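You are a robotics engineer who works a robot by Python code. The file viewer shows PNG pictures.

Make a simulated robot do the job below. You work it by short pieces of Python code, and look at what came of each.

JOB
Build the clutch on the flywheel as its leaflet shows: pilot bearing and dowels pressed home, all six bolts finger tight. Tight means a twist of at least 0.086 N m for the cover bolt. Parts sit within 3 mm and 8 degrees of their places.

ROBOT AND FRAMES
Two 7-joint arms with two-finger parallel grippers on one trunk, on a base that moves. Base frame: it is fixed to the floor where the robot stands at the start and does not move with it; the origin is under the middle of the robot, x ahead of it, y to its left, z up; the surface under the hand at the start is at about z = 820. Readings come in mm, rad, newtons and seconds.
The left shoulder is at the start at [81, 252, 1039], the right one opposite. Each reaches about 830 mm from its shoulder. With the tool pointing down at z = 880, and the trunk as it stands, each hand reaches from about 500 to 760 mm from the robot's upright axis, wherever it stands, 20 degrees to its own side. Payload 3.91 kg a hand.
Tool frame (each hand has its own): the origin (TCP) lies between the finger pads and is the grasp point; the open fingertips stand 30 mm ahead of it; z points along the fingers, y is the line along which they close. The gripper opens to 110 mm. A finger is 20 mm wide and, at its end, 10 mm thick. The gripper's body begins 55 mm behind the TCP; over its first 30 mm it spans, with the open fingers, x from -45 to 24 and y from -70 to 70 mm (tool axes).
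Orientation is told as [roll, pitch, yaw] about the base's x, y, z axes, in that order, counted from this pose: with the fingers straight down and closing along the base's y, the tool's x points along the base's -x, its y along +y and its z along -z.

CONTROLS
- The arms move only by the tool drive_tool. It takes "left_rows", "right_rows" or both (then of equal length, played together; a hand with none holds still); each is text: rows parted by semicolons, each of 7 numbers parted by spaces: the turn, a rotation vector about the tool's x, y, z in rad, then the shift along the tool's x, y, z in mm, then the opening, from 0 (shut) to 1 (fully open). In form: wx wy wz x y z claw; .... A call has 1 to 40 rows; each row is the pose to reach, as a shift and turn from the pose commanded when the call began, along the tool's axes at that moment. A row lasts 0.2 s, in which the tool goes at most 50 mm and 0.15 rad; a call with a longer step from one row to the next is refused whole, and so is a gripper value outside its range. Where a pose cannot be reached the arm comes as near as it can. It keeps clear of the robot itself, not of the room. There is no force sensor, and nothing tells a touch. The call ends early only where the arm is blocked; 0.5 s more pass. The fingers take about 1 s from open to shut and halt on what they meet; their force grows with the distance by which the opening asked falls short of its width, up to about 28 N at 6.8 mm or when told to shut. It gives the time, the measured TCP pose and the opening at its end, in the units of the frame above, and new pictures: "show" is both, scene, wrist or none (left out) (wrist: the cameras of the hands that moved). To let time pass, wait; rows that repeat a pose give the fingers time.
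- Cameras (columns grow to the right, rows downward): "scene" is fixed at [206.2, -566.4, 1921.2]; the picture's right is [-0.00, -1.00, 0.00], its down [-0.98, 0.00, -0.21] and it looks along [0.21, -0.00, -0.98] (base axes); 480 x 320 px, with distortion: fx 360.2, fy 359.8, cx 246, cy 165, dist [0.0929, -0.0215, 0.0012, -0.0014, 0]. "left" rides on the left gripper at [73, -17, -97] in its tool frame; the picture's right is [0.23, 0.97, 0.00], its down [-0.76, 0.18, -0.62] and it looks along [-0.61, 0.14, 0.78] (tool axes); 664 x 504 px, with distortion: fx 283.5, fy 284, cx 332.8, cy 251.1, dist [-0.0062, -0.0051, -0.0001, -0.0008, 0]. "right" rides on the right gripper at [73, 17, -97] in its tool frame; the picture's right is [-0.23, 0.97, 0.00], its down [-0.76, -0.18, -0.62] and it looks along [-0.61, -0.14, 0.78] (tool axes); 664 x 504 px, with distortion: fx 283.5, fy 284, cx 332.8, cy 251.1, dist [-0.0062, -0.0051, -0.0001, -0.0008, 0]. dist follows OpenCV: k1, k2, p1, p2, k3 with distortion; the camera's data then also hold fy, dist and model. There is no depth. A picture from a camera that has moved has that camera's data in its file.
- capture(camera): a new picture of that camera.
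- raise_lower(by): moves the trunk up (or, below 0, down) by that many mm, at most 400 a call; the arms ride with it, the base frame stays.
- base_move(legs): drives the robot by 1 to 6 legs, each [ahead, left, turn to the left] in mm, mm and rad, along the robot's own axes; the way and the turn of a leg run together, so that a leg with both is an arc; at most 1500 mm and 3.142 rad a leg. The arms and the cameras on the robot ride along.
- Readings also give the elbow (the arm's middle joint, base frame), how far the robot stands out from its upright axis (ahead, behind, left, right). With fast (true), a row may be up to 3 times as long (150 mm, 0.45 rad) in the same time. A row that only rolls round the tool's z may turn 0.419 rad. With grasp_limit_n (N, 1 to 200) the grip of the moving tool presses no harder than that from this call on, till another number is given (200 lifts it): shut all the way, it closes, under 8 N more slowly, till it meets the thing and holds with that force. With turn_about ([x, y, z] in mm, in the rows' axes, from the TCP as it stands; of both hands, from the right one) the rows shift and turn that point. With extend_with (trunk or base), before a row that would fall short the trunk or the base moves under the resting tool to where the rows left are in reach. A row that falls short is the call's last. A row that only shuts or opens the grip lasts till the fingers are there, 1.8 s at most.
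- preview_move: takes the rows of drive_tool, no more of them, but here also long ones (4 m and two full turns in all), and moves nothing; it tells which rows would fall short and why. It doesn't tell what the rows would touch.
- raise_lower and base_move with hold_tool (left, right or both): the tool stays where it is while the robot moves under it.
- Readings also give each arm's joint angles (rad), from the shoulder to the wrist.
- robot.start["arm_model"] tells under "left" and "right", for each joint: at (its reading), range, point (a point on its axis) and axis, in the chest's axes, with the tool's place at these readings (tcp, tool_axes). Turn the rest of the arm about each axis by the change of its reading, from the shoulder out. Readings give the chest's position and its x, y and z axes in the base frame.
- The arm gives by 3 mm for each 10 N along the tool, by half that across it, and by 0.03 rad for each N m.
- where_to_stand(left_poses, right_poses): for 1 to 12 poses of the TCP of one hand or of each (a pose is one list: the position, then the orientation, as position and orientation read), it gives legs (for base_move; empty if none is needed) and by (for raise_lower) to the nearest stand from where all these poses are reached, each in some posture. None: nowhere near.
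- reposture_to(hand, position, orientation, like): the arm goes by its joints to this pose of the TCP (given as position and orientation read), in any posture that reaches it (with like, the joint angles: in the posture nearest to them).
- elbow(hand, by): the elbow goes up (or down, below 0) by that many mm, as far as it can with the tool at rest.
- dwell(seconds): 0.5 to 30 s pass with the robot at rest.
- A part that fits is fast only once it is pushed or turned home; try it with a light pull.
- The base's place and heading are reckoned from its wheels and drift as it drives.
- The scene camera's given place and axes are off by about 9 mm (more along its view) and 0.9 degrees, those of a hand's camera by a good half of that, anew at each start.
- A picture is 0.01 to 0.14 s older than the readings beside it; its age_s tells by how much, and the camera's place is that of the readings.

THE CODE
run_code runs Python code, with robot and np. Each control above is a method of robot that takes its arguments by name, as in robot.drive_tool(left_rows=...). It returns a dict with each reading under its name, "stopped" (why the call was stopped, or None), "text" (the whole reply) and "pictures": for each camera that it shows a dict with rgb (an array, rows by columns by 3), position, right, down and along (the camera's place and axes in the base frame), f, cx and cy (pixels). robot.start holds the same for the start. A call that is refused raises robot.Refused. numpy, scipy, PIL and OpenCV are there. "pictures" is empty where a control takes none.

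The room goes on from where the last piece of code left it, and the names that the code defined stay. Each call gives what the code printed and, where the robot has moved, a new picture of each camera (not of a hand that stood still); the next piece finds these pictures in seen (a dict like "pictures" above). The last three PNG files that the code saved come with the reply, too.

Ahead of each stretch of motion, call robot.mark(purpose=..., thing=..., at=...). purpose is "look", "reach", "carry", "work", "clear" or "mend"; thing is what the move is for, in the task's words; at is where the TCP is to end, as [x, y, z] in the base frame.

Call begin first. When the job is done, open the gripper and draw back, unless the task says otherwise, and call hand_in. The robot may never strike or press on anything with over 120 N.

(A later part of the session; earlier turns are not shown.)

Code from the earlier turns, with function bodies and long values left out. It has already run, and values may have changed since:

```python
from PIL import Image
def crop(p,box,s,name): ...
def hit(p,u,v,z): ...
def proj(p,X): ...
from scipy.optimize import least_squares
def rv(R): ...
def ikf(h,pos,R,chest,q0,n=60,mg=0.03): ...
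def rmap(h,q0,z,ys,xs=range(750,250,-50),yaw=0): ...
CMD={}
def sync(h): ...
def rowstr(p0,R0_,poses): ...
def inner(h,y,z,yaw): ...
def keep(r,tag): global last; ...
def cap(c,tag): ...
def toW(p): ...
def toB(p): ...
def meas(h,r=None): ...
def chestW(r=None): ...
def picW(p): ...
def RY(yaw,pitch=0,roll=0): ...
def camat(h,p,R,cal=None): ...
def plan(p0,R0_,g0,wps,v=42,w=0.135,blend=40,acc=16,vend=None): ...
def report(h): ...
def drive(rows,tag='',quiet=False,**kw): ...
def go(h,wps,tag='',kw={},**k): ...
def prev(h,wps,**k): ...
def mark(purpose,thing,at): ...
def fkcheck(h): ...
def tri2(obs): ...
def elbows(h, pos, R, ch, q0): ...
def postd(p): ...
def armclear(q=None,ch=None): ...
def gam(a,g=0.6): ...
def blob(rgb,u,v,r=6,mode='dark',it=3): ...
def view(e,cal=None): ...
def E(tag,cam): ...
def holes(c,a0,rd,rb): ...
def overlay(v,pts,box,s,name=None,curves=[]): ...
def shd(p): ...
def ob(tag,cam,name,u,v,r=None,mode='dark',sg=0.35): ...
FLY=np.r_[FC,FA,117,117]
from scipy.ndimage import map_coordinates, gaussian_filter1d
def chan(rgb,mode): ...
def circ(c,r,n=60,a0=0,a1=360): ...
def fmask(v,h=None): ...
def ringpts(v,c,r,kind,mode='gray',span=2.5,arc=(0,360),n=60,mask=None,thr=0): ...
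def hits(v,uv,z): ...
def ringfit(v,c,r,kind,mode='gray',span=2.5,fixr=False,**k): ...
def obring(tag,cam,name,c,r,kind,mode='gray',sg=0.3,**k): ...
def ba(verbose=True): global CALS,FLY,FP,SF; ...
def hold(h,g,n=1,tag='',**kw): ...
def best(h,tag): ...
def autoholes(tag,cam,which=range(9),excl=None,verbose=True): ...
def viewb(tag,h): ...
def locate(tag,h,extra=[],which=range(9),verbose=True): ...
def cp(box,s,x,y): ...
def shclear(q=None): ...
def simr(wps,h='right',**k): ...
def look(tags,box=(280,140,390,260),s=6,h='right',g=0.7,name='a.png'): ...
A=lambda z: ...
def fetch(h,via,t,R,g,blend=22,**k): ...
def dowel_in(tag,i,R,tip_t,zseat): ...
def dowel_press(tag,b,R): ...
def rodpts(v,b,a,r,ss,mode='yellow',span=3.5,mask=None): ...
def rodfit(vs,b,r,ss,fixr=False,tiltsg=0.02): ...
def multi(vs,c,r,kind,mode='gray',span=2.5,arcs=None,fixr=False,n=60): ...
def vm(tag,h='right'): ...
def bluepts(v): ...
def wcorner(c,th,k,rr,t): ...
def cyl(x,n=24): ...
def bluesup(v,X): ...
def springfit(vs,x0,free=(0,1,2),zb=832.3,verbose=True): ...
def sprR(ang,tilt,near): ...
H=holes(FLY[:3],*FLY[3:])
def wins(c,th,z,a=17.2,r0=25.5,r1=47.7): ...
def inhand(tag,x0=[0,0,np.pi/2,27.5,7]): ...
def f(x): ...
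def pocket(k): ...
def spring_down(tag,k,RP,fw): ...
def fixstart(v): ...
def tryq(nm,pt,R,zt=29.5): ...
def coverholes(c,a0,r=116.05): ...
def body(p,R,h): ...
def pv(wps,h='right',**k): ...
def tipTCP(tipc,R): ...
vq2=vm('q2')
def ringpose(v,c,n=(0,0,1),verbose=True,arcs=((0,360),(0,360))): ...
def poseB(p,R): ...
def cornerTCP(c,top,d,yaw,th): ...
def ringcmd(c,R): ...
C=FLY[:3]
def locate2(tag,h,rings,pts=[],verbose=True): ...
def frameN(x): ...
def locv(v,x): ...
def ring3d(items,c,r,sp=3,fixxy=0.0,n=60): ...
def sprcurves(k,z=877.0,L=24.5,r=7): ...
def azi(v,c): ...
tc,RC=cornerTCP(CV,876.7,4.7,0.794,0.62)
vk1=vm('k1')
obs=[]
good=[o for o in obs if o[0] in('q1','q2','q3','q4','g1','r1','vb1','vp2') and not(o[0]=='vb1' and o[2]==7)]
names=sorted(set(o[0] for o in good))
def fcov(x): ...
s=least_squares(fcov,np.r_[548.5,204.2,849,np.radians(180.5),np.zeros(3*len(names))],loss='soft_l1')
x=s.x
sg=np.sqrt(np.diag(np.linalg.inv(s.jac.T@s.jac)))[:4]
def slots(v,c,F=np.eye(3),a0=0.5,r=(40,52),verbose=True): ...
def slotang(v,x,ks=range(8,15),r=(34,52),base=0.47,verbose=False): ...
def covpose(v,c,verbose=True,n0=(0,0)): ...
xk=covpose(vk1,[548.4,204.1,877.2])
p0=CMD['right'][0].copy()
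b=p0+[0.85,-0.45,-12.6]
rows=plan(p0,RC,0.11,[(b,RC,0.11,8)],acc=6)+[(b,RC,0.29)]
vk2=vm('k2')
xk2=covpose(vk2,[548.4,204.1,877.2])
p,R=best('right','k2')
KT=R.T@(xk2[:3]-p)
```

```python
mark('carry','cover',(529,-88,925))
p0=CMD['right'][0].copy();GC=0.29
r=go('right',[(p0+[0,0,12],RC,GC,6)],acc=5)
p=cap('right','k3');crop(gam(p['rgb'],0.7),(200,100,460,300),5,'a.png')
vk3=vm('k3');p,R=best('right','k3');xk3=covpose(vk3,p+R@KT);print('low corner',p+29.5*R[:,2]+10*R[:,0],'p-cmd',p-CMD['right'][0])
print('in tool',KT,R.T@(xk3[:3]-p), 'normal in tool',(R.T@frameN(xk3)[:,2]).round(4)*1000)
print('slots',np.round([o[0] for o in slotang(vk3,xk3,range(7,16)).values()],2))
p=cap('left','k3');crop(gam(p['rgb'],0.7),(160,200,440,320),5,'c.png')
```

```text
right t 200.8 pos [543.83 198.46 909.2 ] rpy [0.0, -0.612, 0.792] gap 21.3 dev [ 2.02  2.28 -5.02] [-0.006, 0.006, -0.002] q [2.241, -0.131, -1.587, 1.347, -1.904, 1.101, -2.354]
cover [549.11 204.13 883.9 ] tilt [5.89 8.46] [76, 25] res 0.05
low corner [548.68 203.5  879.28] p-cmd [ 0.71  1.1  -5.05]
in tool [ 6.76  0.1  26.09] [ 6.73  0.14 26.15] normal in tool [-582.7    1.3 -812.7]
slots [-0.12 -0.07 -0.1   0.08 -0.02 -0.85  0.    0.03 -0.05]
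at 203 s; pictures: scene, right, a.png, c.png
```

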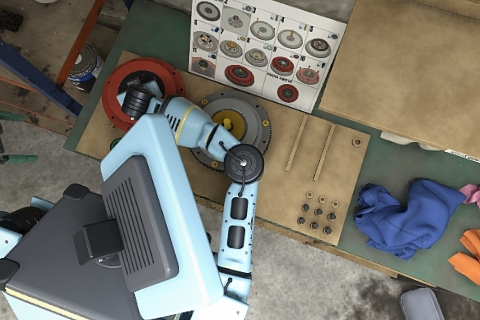

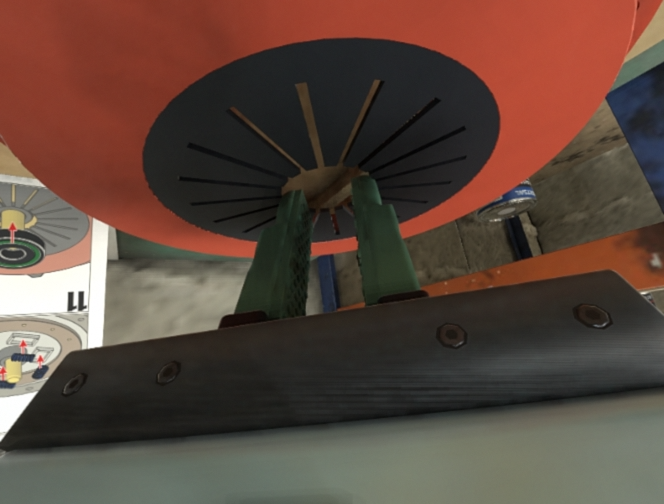

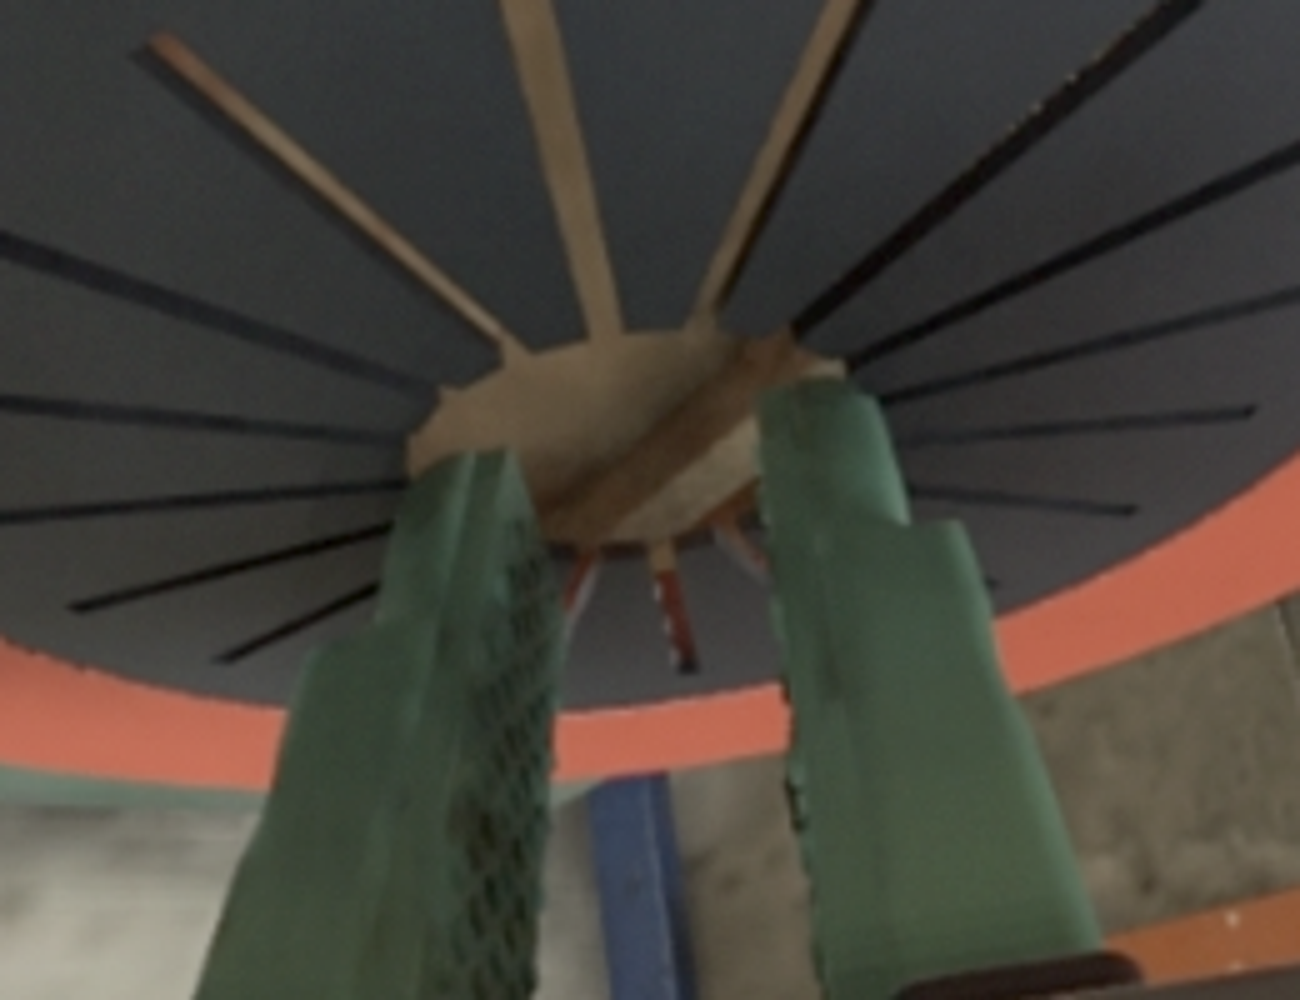

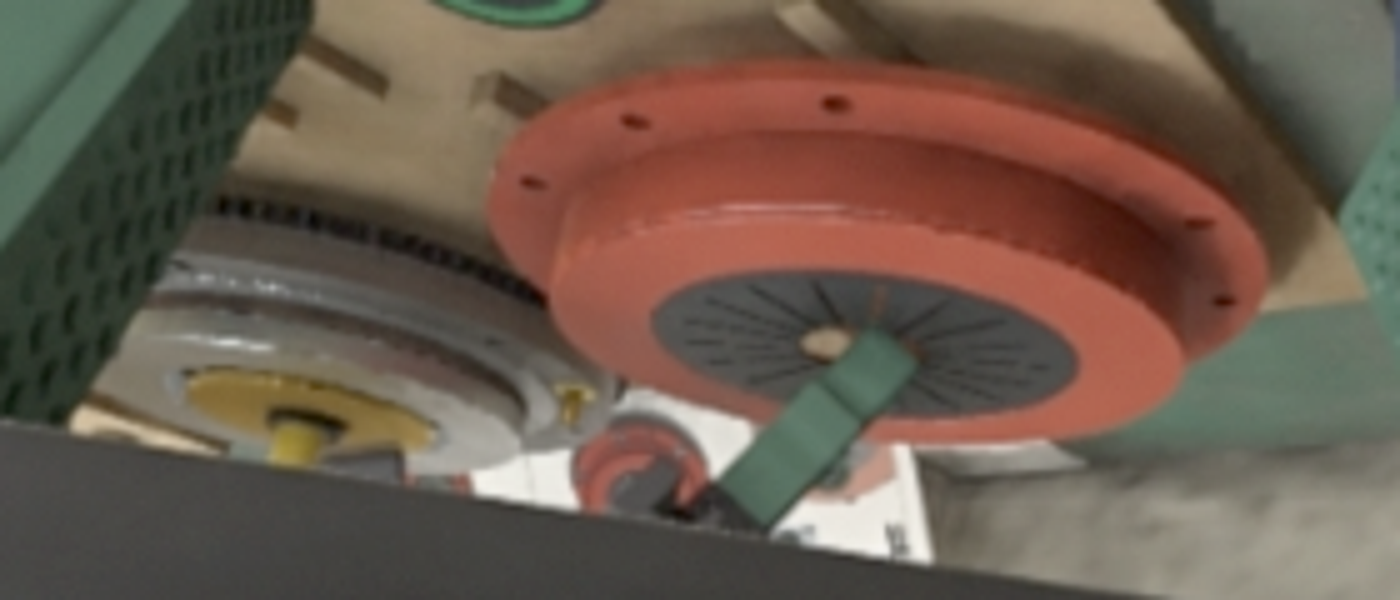

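```python
RC2=RY(0.794+0.0018,-0.625)
KT=np.array([6.73,0.12,26.15]);OFF=np.array([0.7,0.7,-5.1])
def covcmd(c,R): return np.array(c,float)-OFF-R@KT
wps=[(covcmd((549,203,936),RC2),RC2,GC,18),(covcmd((544,95,990),RC2),RC2,GC,26),(covcmd((536.1,-81,990),RC2),RC2,GC,26),(covcmd((536.1,-81,949.5),RC2),RC2,GC,14)]
k=dict(blend=20,acc=6,v=26,w=0.11)
rows=plan(*CMD['right'],GC,wps,**k);ok=True
for p,R,g in rows:
    c=p+R@KT+OFF;d=np.hypot(c[0]-536,c[1]+81)
    if 8<d<150 and c[2]-33<941.4+6 and d>30: ok=False
    if 30<d<270 and c[2]-33<892: ok=False
    print(c.round(0),'%.0f'%d,end=' | ')
t_=pv(wps,**k);print(ok,len(rows),t_);simr(wps,**k)
```

```text
[549. 204. 889.] 285 | [549. 204. 899.] 285 | [549. 203. 915.] 285 | [549. 199. 932.] 281 | [548. 185. 945.] 266 | [547. 163. 956.] 244 | [546. 141. 967.] 222 | [545. 118. 978.] 199 | [544.  95. 988.] 176 | [543.  70. 990.] 151 | [542.  45. 990.] 126 | [541.  20. 990.] 101 | [539.  -5. 990.] 76 | [538. -31. 990.] 50 | [537. -54. 990.] 27 | [537. -72. 988.] 9 | [536. -80. 977.] 1 | [536. -81. 964.] 0 | [536. -81. 954.] 0 | [536. -81. 950.] 0 | True 20 every row is in reach
rows 20 clear 149 ikerr 0.2 q [ 2.28  0.72 -1.42  2.02 -1.7   1.2  -2.58] q7 -2.60..-2.35 every row is in reach
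at 205 s; pictures: scene
```

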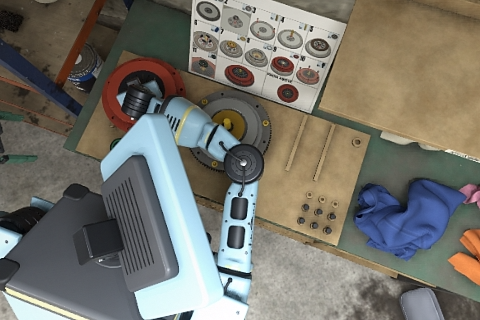

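```python
r=drive({'right':rows})
p=cap('right','k4');Image.fromarray(gam(p['rgb'],0.7)).resize((1328,1008),Image.BICUBIC).save('b.png')
vk4=vm('k4');p,R=best('right','k4');xk4=covpose(vk4,p+R@KT);print('low corner',p+29.5*R[:,2]+10*R[:,0],'p-cmd',p-CMD['right'][0])
print('in tool',KT,R.T@(xk4[:3]-p), 'normal in tool',(R.T@frameN(xk4)[:,2]).round(4)*1000)
print('slots',np.round([o[0] for o in slotang(vk4,xk4,range(7,16)).values()],2))
Image.fromarray(gam(overlay(vk4,[],(260,140,390,240),9,None,curves=[circ((536,-80.8,941.4),8,30),circ((536,-80.8,936),9.9,30)]),.6)).save('a.png')
p=cap('left','k4');crop(gam(p['rgb'],0.7),(160,230,300,310),8,'c.png')
```

```text
right t 211.4 pos [530.22 -88.38 976.1 ] rpy [0.001, -0.621, 0.795] gap 21.4 dev [ 1.62  0.44 -3.64] [-0.002, 0.003, -0.0] q [2.29, 0.717, -1.435, 2.018, -1.705, 1.19, -2.58]
cover [536.62 -81.4  950.42] tilt [4.74 5.  ] [76, 26] res 0.05
low corner [536.23 -81.95 945.82] p-cmd [ 1.31  0.41 -4.11]
in tool [ 6.73  0.12 26.15] [ 6.78  0.1  26.15] normal in tool [-587.7    0.1 -809.1]
slots [ 0.1   0.15 -0.02  0.3   0.33  0.03  0.13  0.18  0.18]
at 214 s; pictures: scene, right, b.png, a.png, c.png
```

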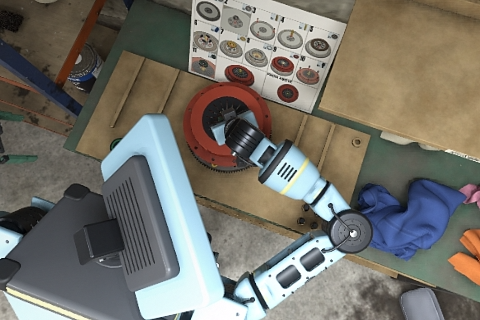

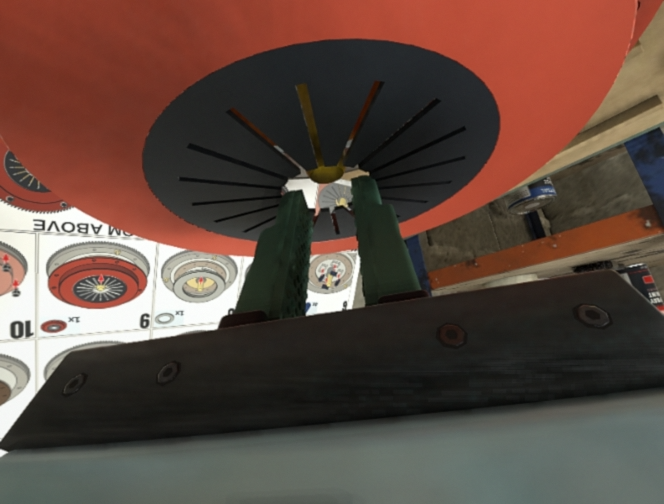

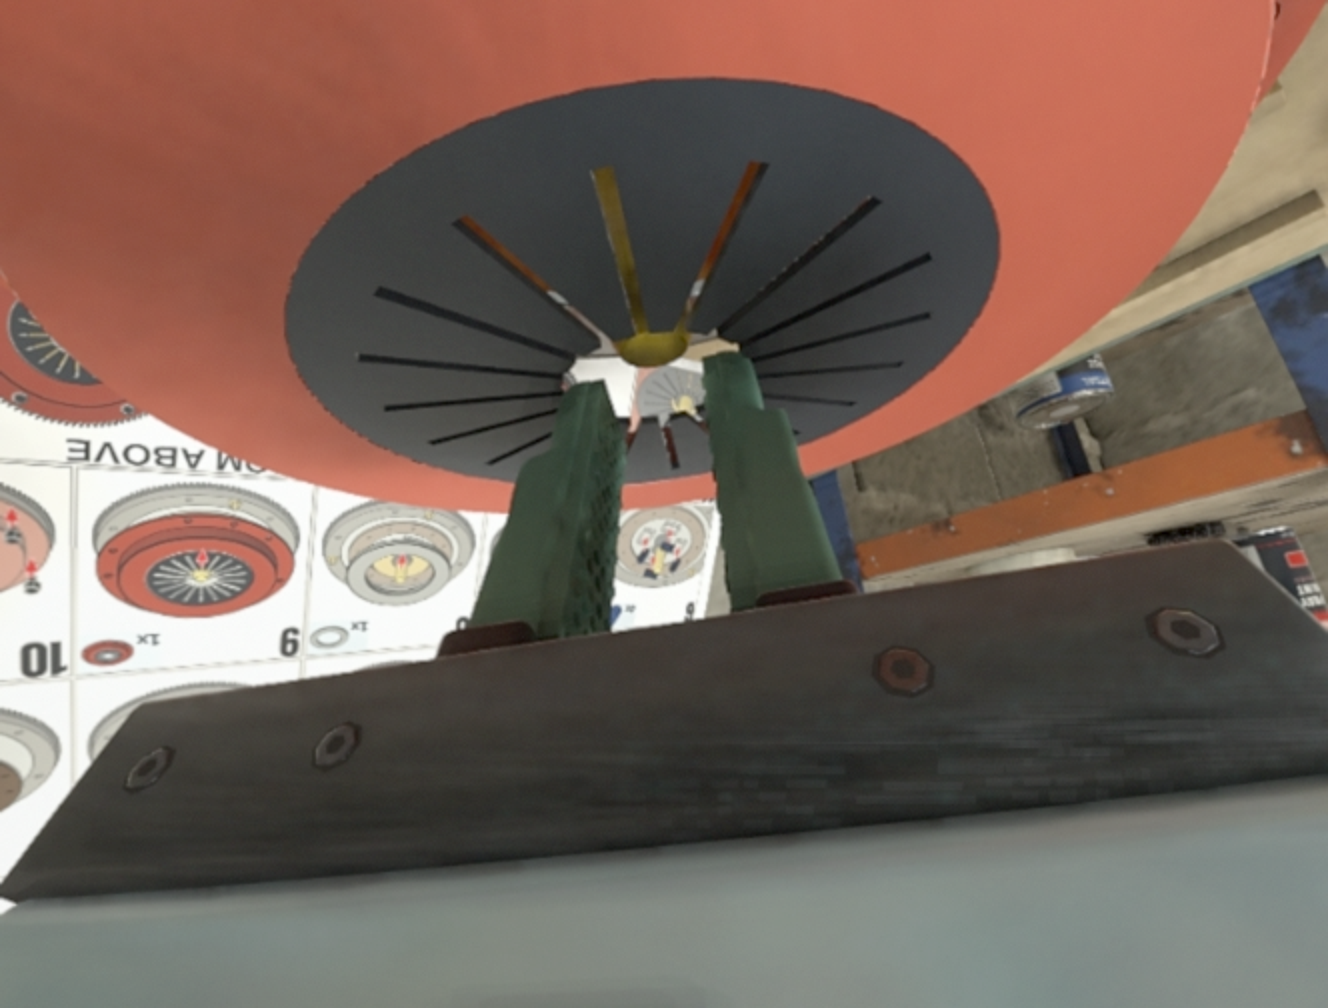

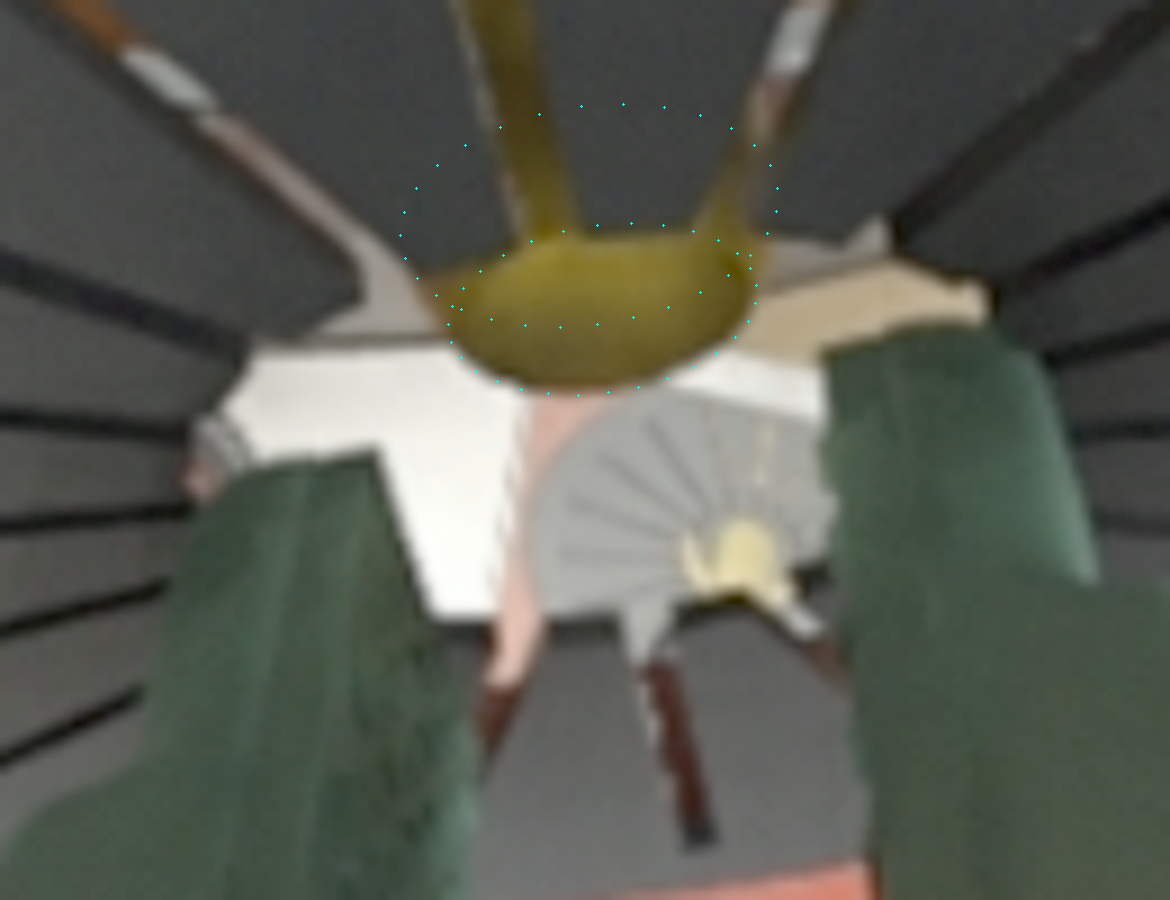

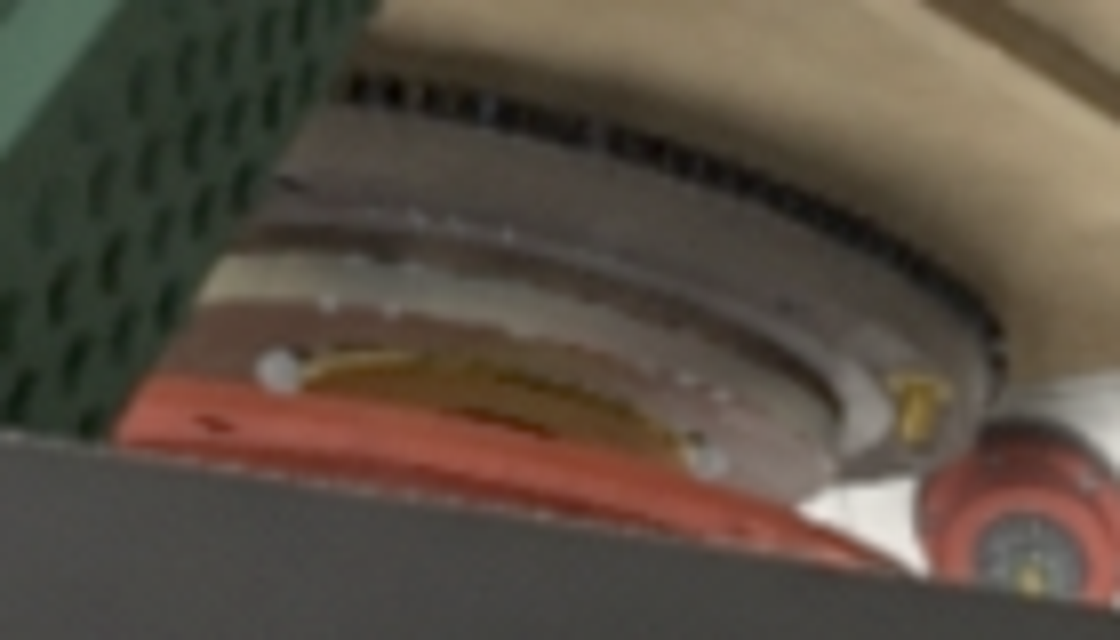

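```python
RC2=RY(0.794+0.001,-0.625)
p0=CMD['right'][0].copy();b=p0+[-0.45,0.45,0]
wps=[(b+[0,0,-3],RC2,GC,5),(b+[0,0,-34.2],RC2,GC,9)]
r=go('right',wps,blend=2,acc=5)
p=cap('right','k5')
vk5=vm('k5');p,R=best('right','k5');xk5=covpose(vk5,p+R@KT);print('p-cmd',p-CMD['right'][0])
print('in tool',KT,R.T@(xk5[:3]-p), 'normal in tool',(R.T@frameN(xk5)[:,2]).round(4)*1000)
print('slots',np.round([o[0] for o in slotang(vk5,xk5,range(7,16)).values()],2))
Image.fromarray(gam(overlay(vk5,[],(260,150,400,290),8,None,curves=[circ((536,-80.8,941.4),8,30),circ((536,-80.8,936),9.9,30),circ((536,-80.8,xk5[2]),9.9,30)]),.6)).save('a.png')
cap('left','k5');vl5=view(E('k5','left'));cap('scene','k5');vs5=view(E('k5','scene'))
HK=coverholes(np.r_[536.12,-80.99,xk5[2]-27.0],FLY[3])
Image.fromarray(gam(overlay(vl5,HK,(160,230,300,310),9,None,curves=[circ(np.r_[C[:2],xk5[2]-27],128,180)]),.7)).save('c.png')
Image.fromarray(gam(overlay(vs5,HK,(175,75,285,180),10,None),.7)).save('b.png')
```

```text
right t 217.3 pos [529.22 -88.86 941.8 ] rpy [0.001, -0.621, 0.795] gap 21.4 dev [ 1.07 -0.49 -3.74] [-0.002, 0.003, 0.001] q [2.229, 0.728, -1.464, 2.047, -1.784, 1.15, -2.555]
cover [536.19 -81.49 916.37] tilt [6.32 5.24] [71, 23] res 0.04
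p-cmd [ 1.29 -0.16 -3.91]
in tool [ 6.73  0.12 26.15] [ 6.77  0.08 26.22] normal in tool [-588.5   -0.2 -808.5]
slots [0.18 0.2  0.08 0.23 0.2  0.23 0.2  0.23 0.25]
at 219 s; pictures: scene, right, a.png, c.png, b.png
```

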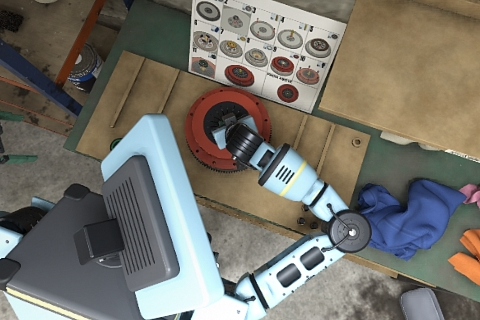

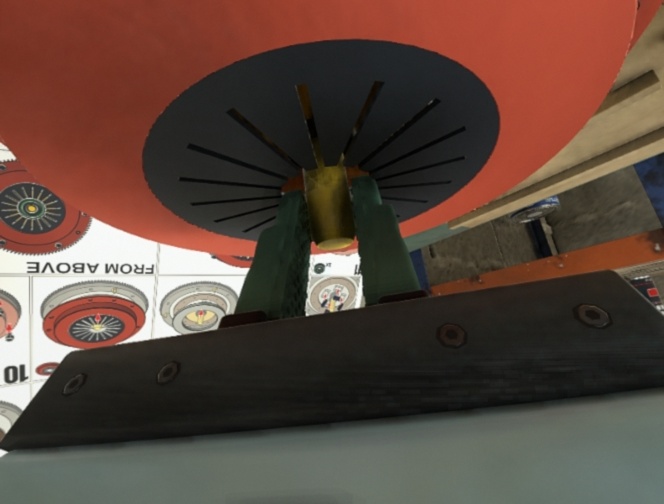

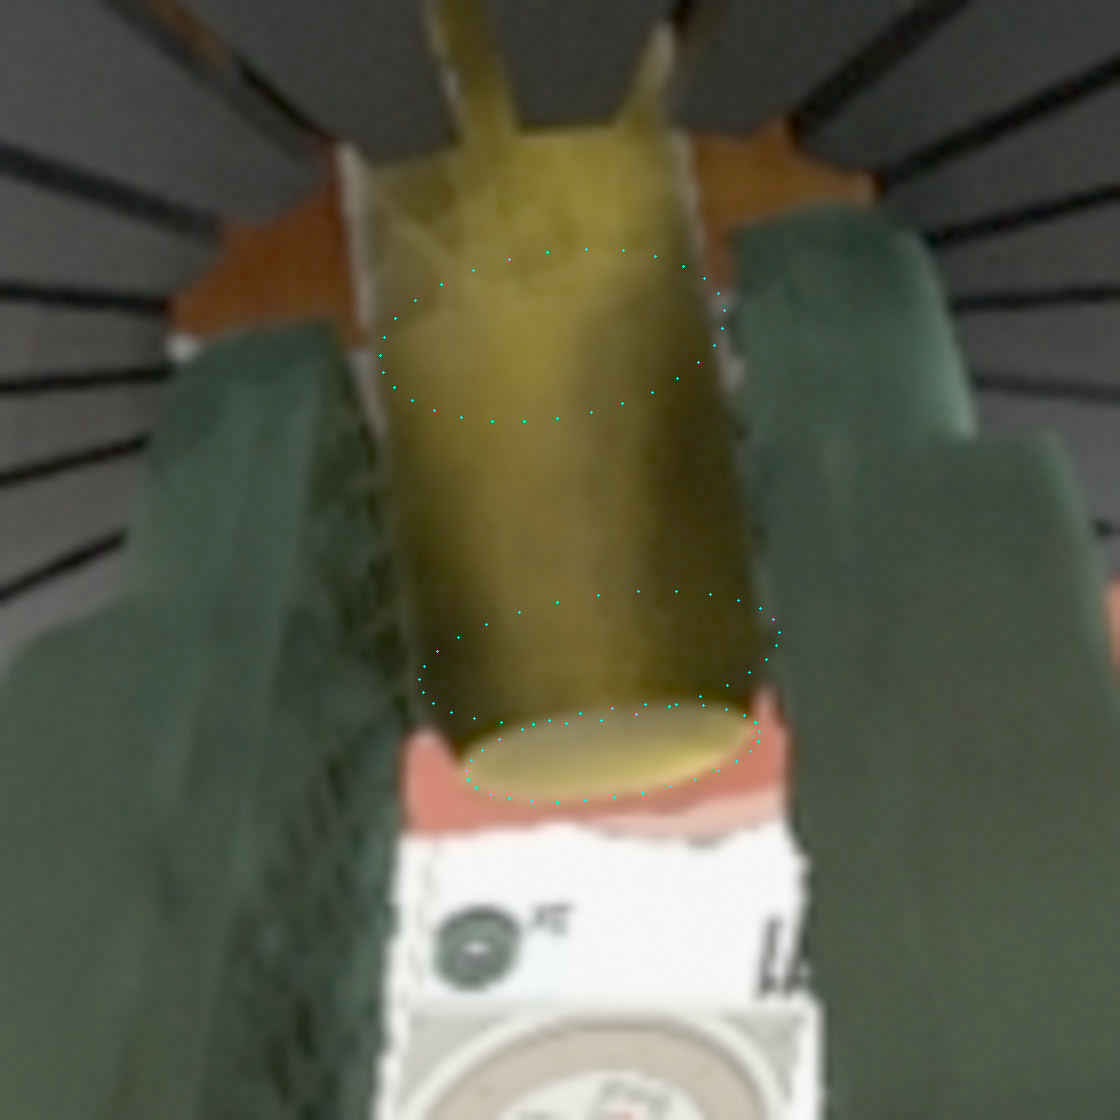

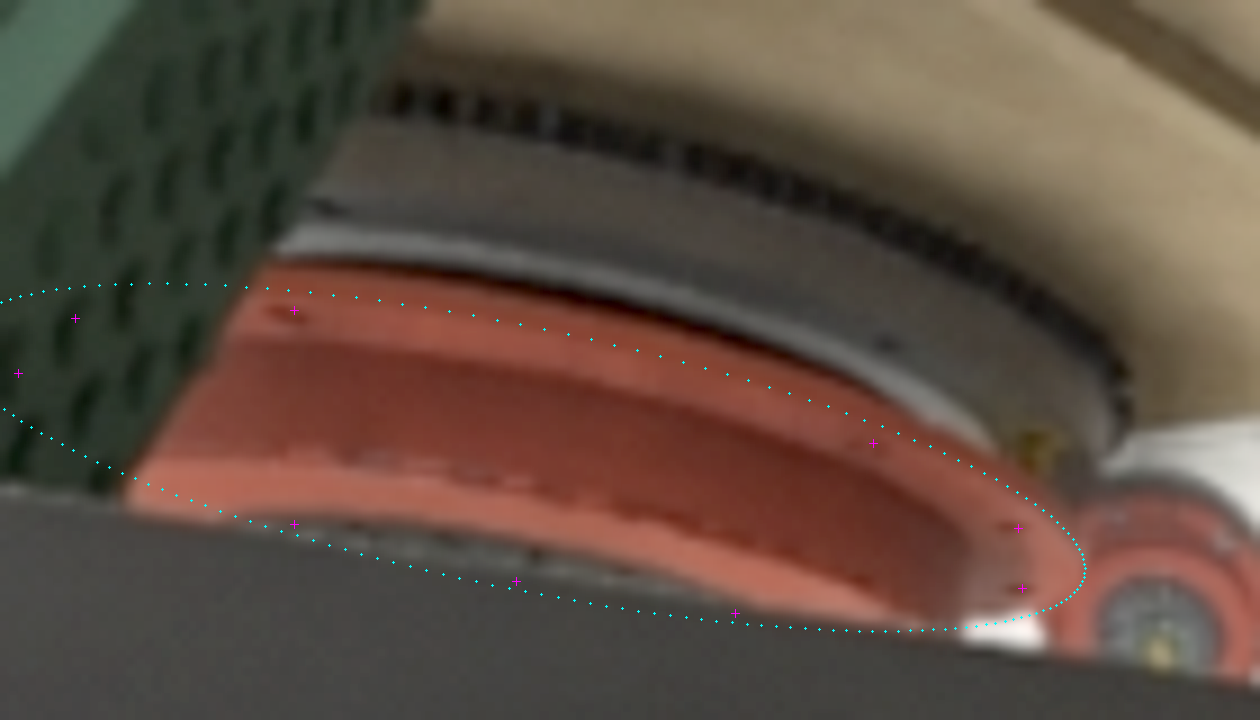

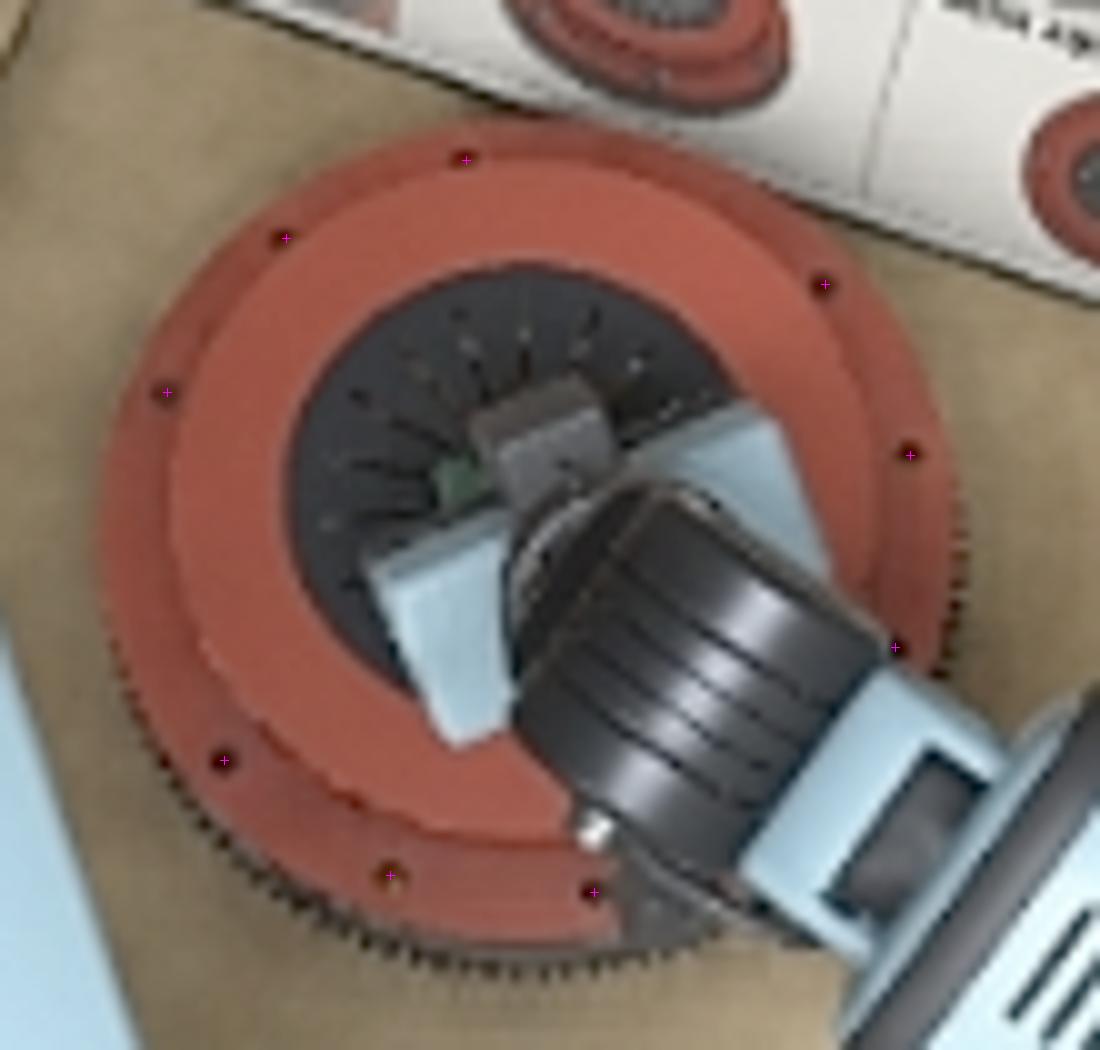

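```python
def darkc(v,X,ch=0,r=2.6):
    uv=proj(v,X)[0];im=v['rgb'][...,ch].astype(float) if ch is not None else v['rgb'].mean(2)
    x0,y0=int(round(uv[0])),int(round(uv[1]));Y,Xx=np.mgrid[y0-3:y0+4,x0-3:x0+4];I=im[Y,Xx]
    def f(a): return ((a[3]+a[4]*(Xx-x0)+a[5]*(Y-y0)-a[2]*np.exp(-(((Xx-a[0])**2+(Y-a[1])**2)/(2*a[6]**2))**1.3)-I)*np.exp(-((Xx-uv[0])**2+(Y-uv[1])**2)/(2*r*r))).ravel()
    s=least_squares(f,[uv[0],uv[1],40,np.median(I),0,0,1.1],loss='soft_l1',f_scale=4);return s.x[:2],s.x[2],np.sqrt((s.fun**2).mean())
def resid(v,HH,idx,ch=None):
    out={}
    for i in idx:
        uv,a,e=darkc(v,HH[i],ch);out[i]=(hit(v,uv[0],uv[1],HH[i][2])-HH[i])[:2];print(i,out[i],'amp %.0f e %.1f'%(a,e))
    return out
def rigid(out,HH):
    A_=[];b_=[]
    for i,d in out.items():
        r_=HH[i][:2]-C[:2];A_+=[[1,0,-r_[1]],[0,1,r_[0]]];b_+=list(d)
    x=np.linalg.lstsq(np.array(A_),np.array(b_),rcond=None)[0];print('shift',x[:2],'rot mrad %.1f'%(x[2]*1000),'rms %.2f'%np.std(np.array(A_)@x-b_));return x
print('cover');o=resid(vs5,HK,[0,1,2,3,5,6,7,8]);rigid(o,HK);rigid({i:o[i] for i in(3,5,6,7,8)},HK)
for tg,idx in(('k1',[3,4,5,6,8]),('q11',[4,5,6]),('r0',[4,5,6]),('r1',[3,8])):
    print(tg);v=view(E(tg,'scene'));o=resid(v,H,idx);rigid(o,H)
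```

```text
cover
0 [0.17 1.  ] amp 47 e 5.3
1 [0.8  0.52] amp 59 e 2.4
2 [-0.61  1.4 ] amp 54 e 4.3
3 [-0.06  0.48] amp 58 e 5.5
5 [-0.9   0.69] amp 62 e 2.9
6 [0.16 1.31] amp 54 e 4.7
7 [-0.72 -0.07] amp 38 e 2.4
8 [-0.2   0.29] amp 58 e 2.0
shift [-0.13  0.7 ] rot mrad 2.6 rms 0.45
shift [-0.3   0.54] rot mrad 1.8 rms 0.41
k1
3 [185.11  66.98] amp -25 e 6.4
4 [ 0.   -0.57] amp 69 e 3.2
5 [-0.38 -0.06] amp 76 e 2.6
6 [ 0.23 -0.3 ] amp 63 e 2.5
8 [0.2  0.66] amp 56 e 2.3
shift [37.11 13.35] rot mrad -3.5 rms 55.68
q11
4 [11.7  -8.48] amp 53 e 5.9
5 [-0.38 -0.03] amp 72 e 2.5
6 [ 0.18 -0.32] amp 66 e 2.6
shift [ 1.4  -7.26] rot mrad 64.1 rms 2.79
r0
4 [-0.13 -0.61] amp 65 e 3.0
5 [-0.18 -0.18] amp 78 e 2.3
6 [ 0.2  -0.39] amp 67 e 2.7
shift [-0.02 -0.36] rot mrad -0.5 rms 0.17
r1
3 [-0.22 -0.25] amp 77 e 1.6
8 [0.16 0.25] amp 59 e 2.3
shift [-0.02 -0.34] rot mrad -3.3 rms 0.18
at 219 s; pictures: none, as the robot has not moved
```

```python
p0=CMD['right'][0].copy();c0=p0+RC2@KT
RC2=RY(0.794+0.001-0.003,-0.626);b=c0+[0,-0.2,0]-RC2@KT
r=drive({'right':[(b+[0,0,z],RC2,GC) for z in(-1,-2.5,-4.5,-6.7,-9)]})
def covcheck(tag):
    cap('right',tag);v=vm(tag);p,R=best('right',tag);x=covpose(v,p+R@KT);print('p-cmd',p-CMD['right'][0])
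    print('in tool',R.T@(x[:3]-p), 'normal in tool',(R.T@frameN(x)[:,2]).round(4)*1000,'slots %.2f'%np.median([o[0] for o in slotang(v,x,range(7,16)).values()]))
    p=cap('left',tag);crop(gam(p['rgb'],0.7),(160,230,300,310),9,'c.png');p=cap('scene',tag);crop(gam(p['rgb'],0.7),(175,75,285,180),9,'b.png')
    return x
xk6=covcheck('k6')
```

```text
right t 222.5 pos [528.86 -89.31 933.8 ] rpy [0.0, -0.626, 0.792] gap 21.4 dev [ 0.75 -0.75 -2.73] [0.0, 0.0, 0.0] q [2.211, 0.733, -1.473, 2.056, -1.81, 1.138, -2.546]
cover [535.3  -81.53 908.33] tilt [3.9  5.56] [71, 17] res 0.05
p-cmd [ 0.33  0.01 -2.98]
in tool [ 6.78  0.06 26.21] normal in tool [-590.     0.5 -807.4] slots -0.02
at 224 s; pictures: scene, right, c.png, b.png
```

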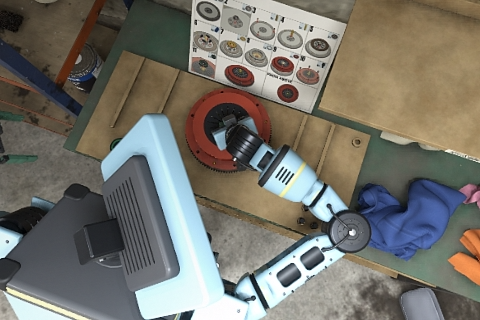

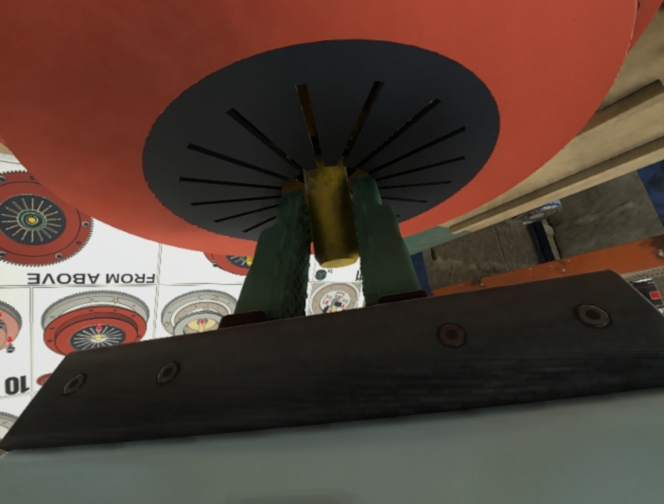

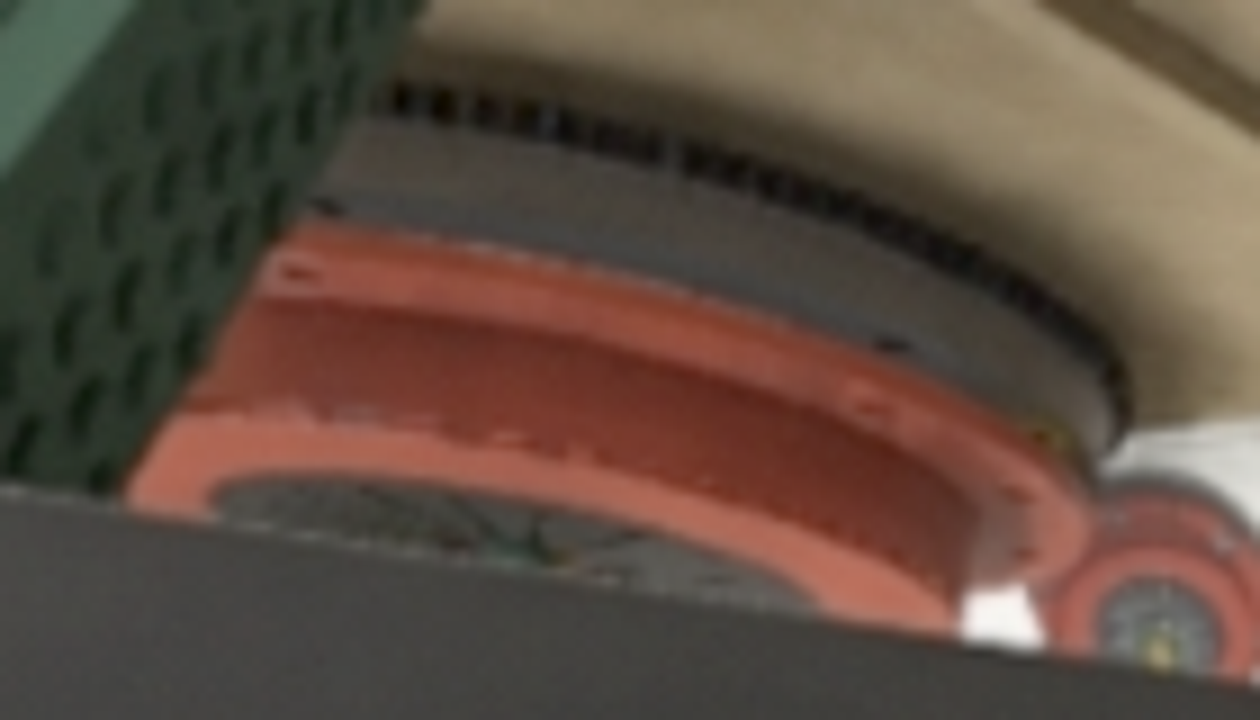

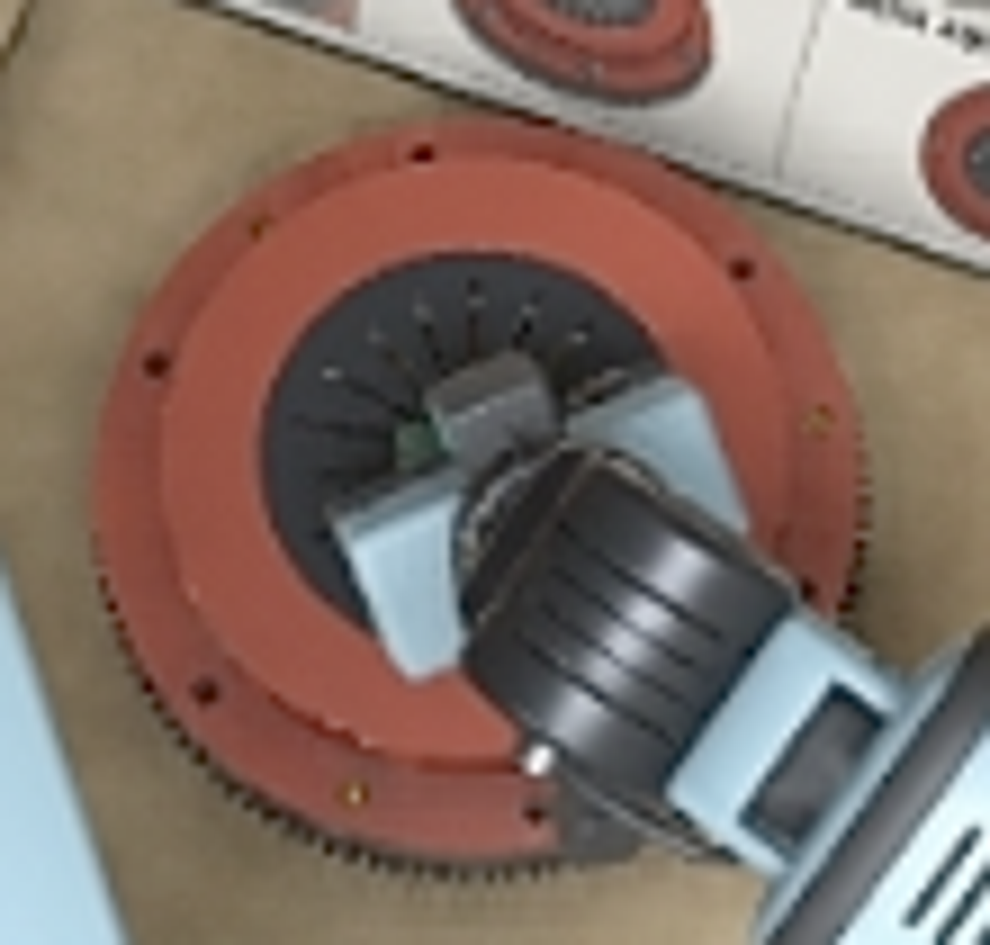

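```python
b=CMD['right'][0].copy()+[0.25,0.15,0]
r=drive({'right':[(b+[0,0,z],RC2,GC) for z in(-2,-5,-8,-11,-13.3)]})
xk7=covcheck('k7')
```

```text
right t 227.8 pos [529.18 -87.59 924.2 ] rpy [0.001, -0.627, 0.797] gap 21.4 dev [0.82 0.82 0.97] [0.001, -0.0, 0.006] q [2.194, 0.735, -1.499, 2.058, -1.838, 1.108, -2.543]
cover [535.65 -80.94 898.96] tilt [2.31 4.  ] [71, 11] res 0.05
p-cmd [0.42 0.34 0.99]
in tool [ 6.81  0.07 26.26] normal in tool [-590.6    1.6 -807. ] slots 0.10
at 230 s; pictures: scene, right, c.png, b.png
```

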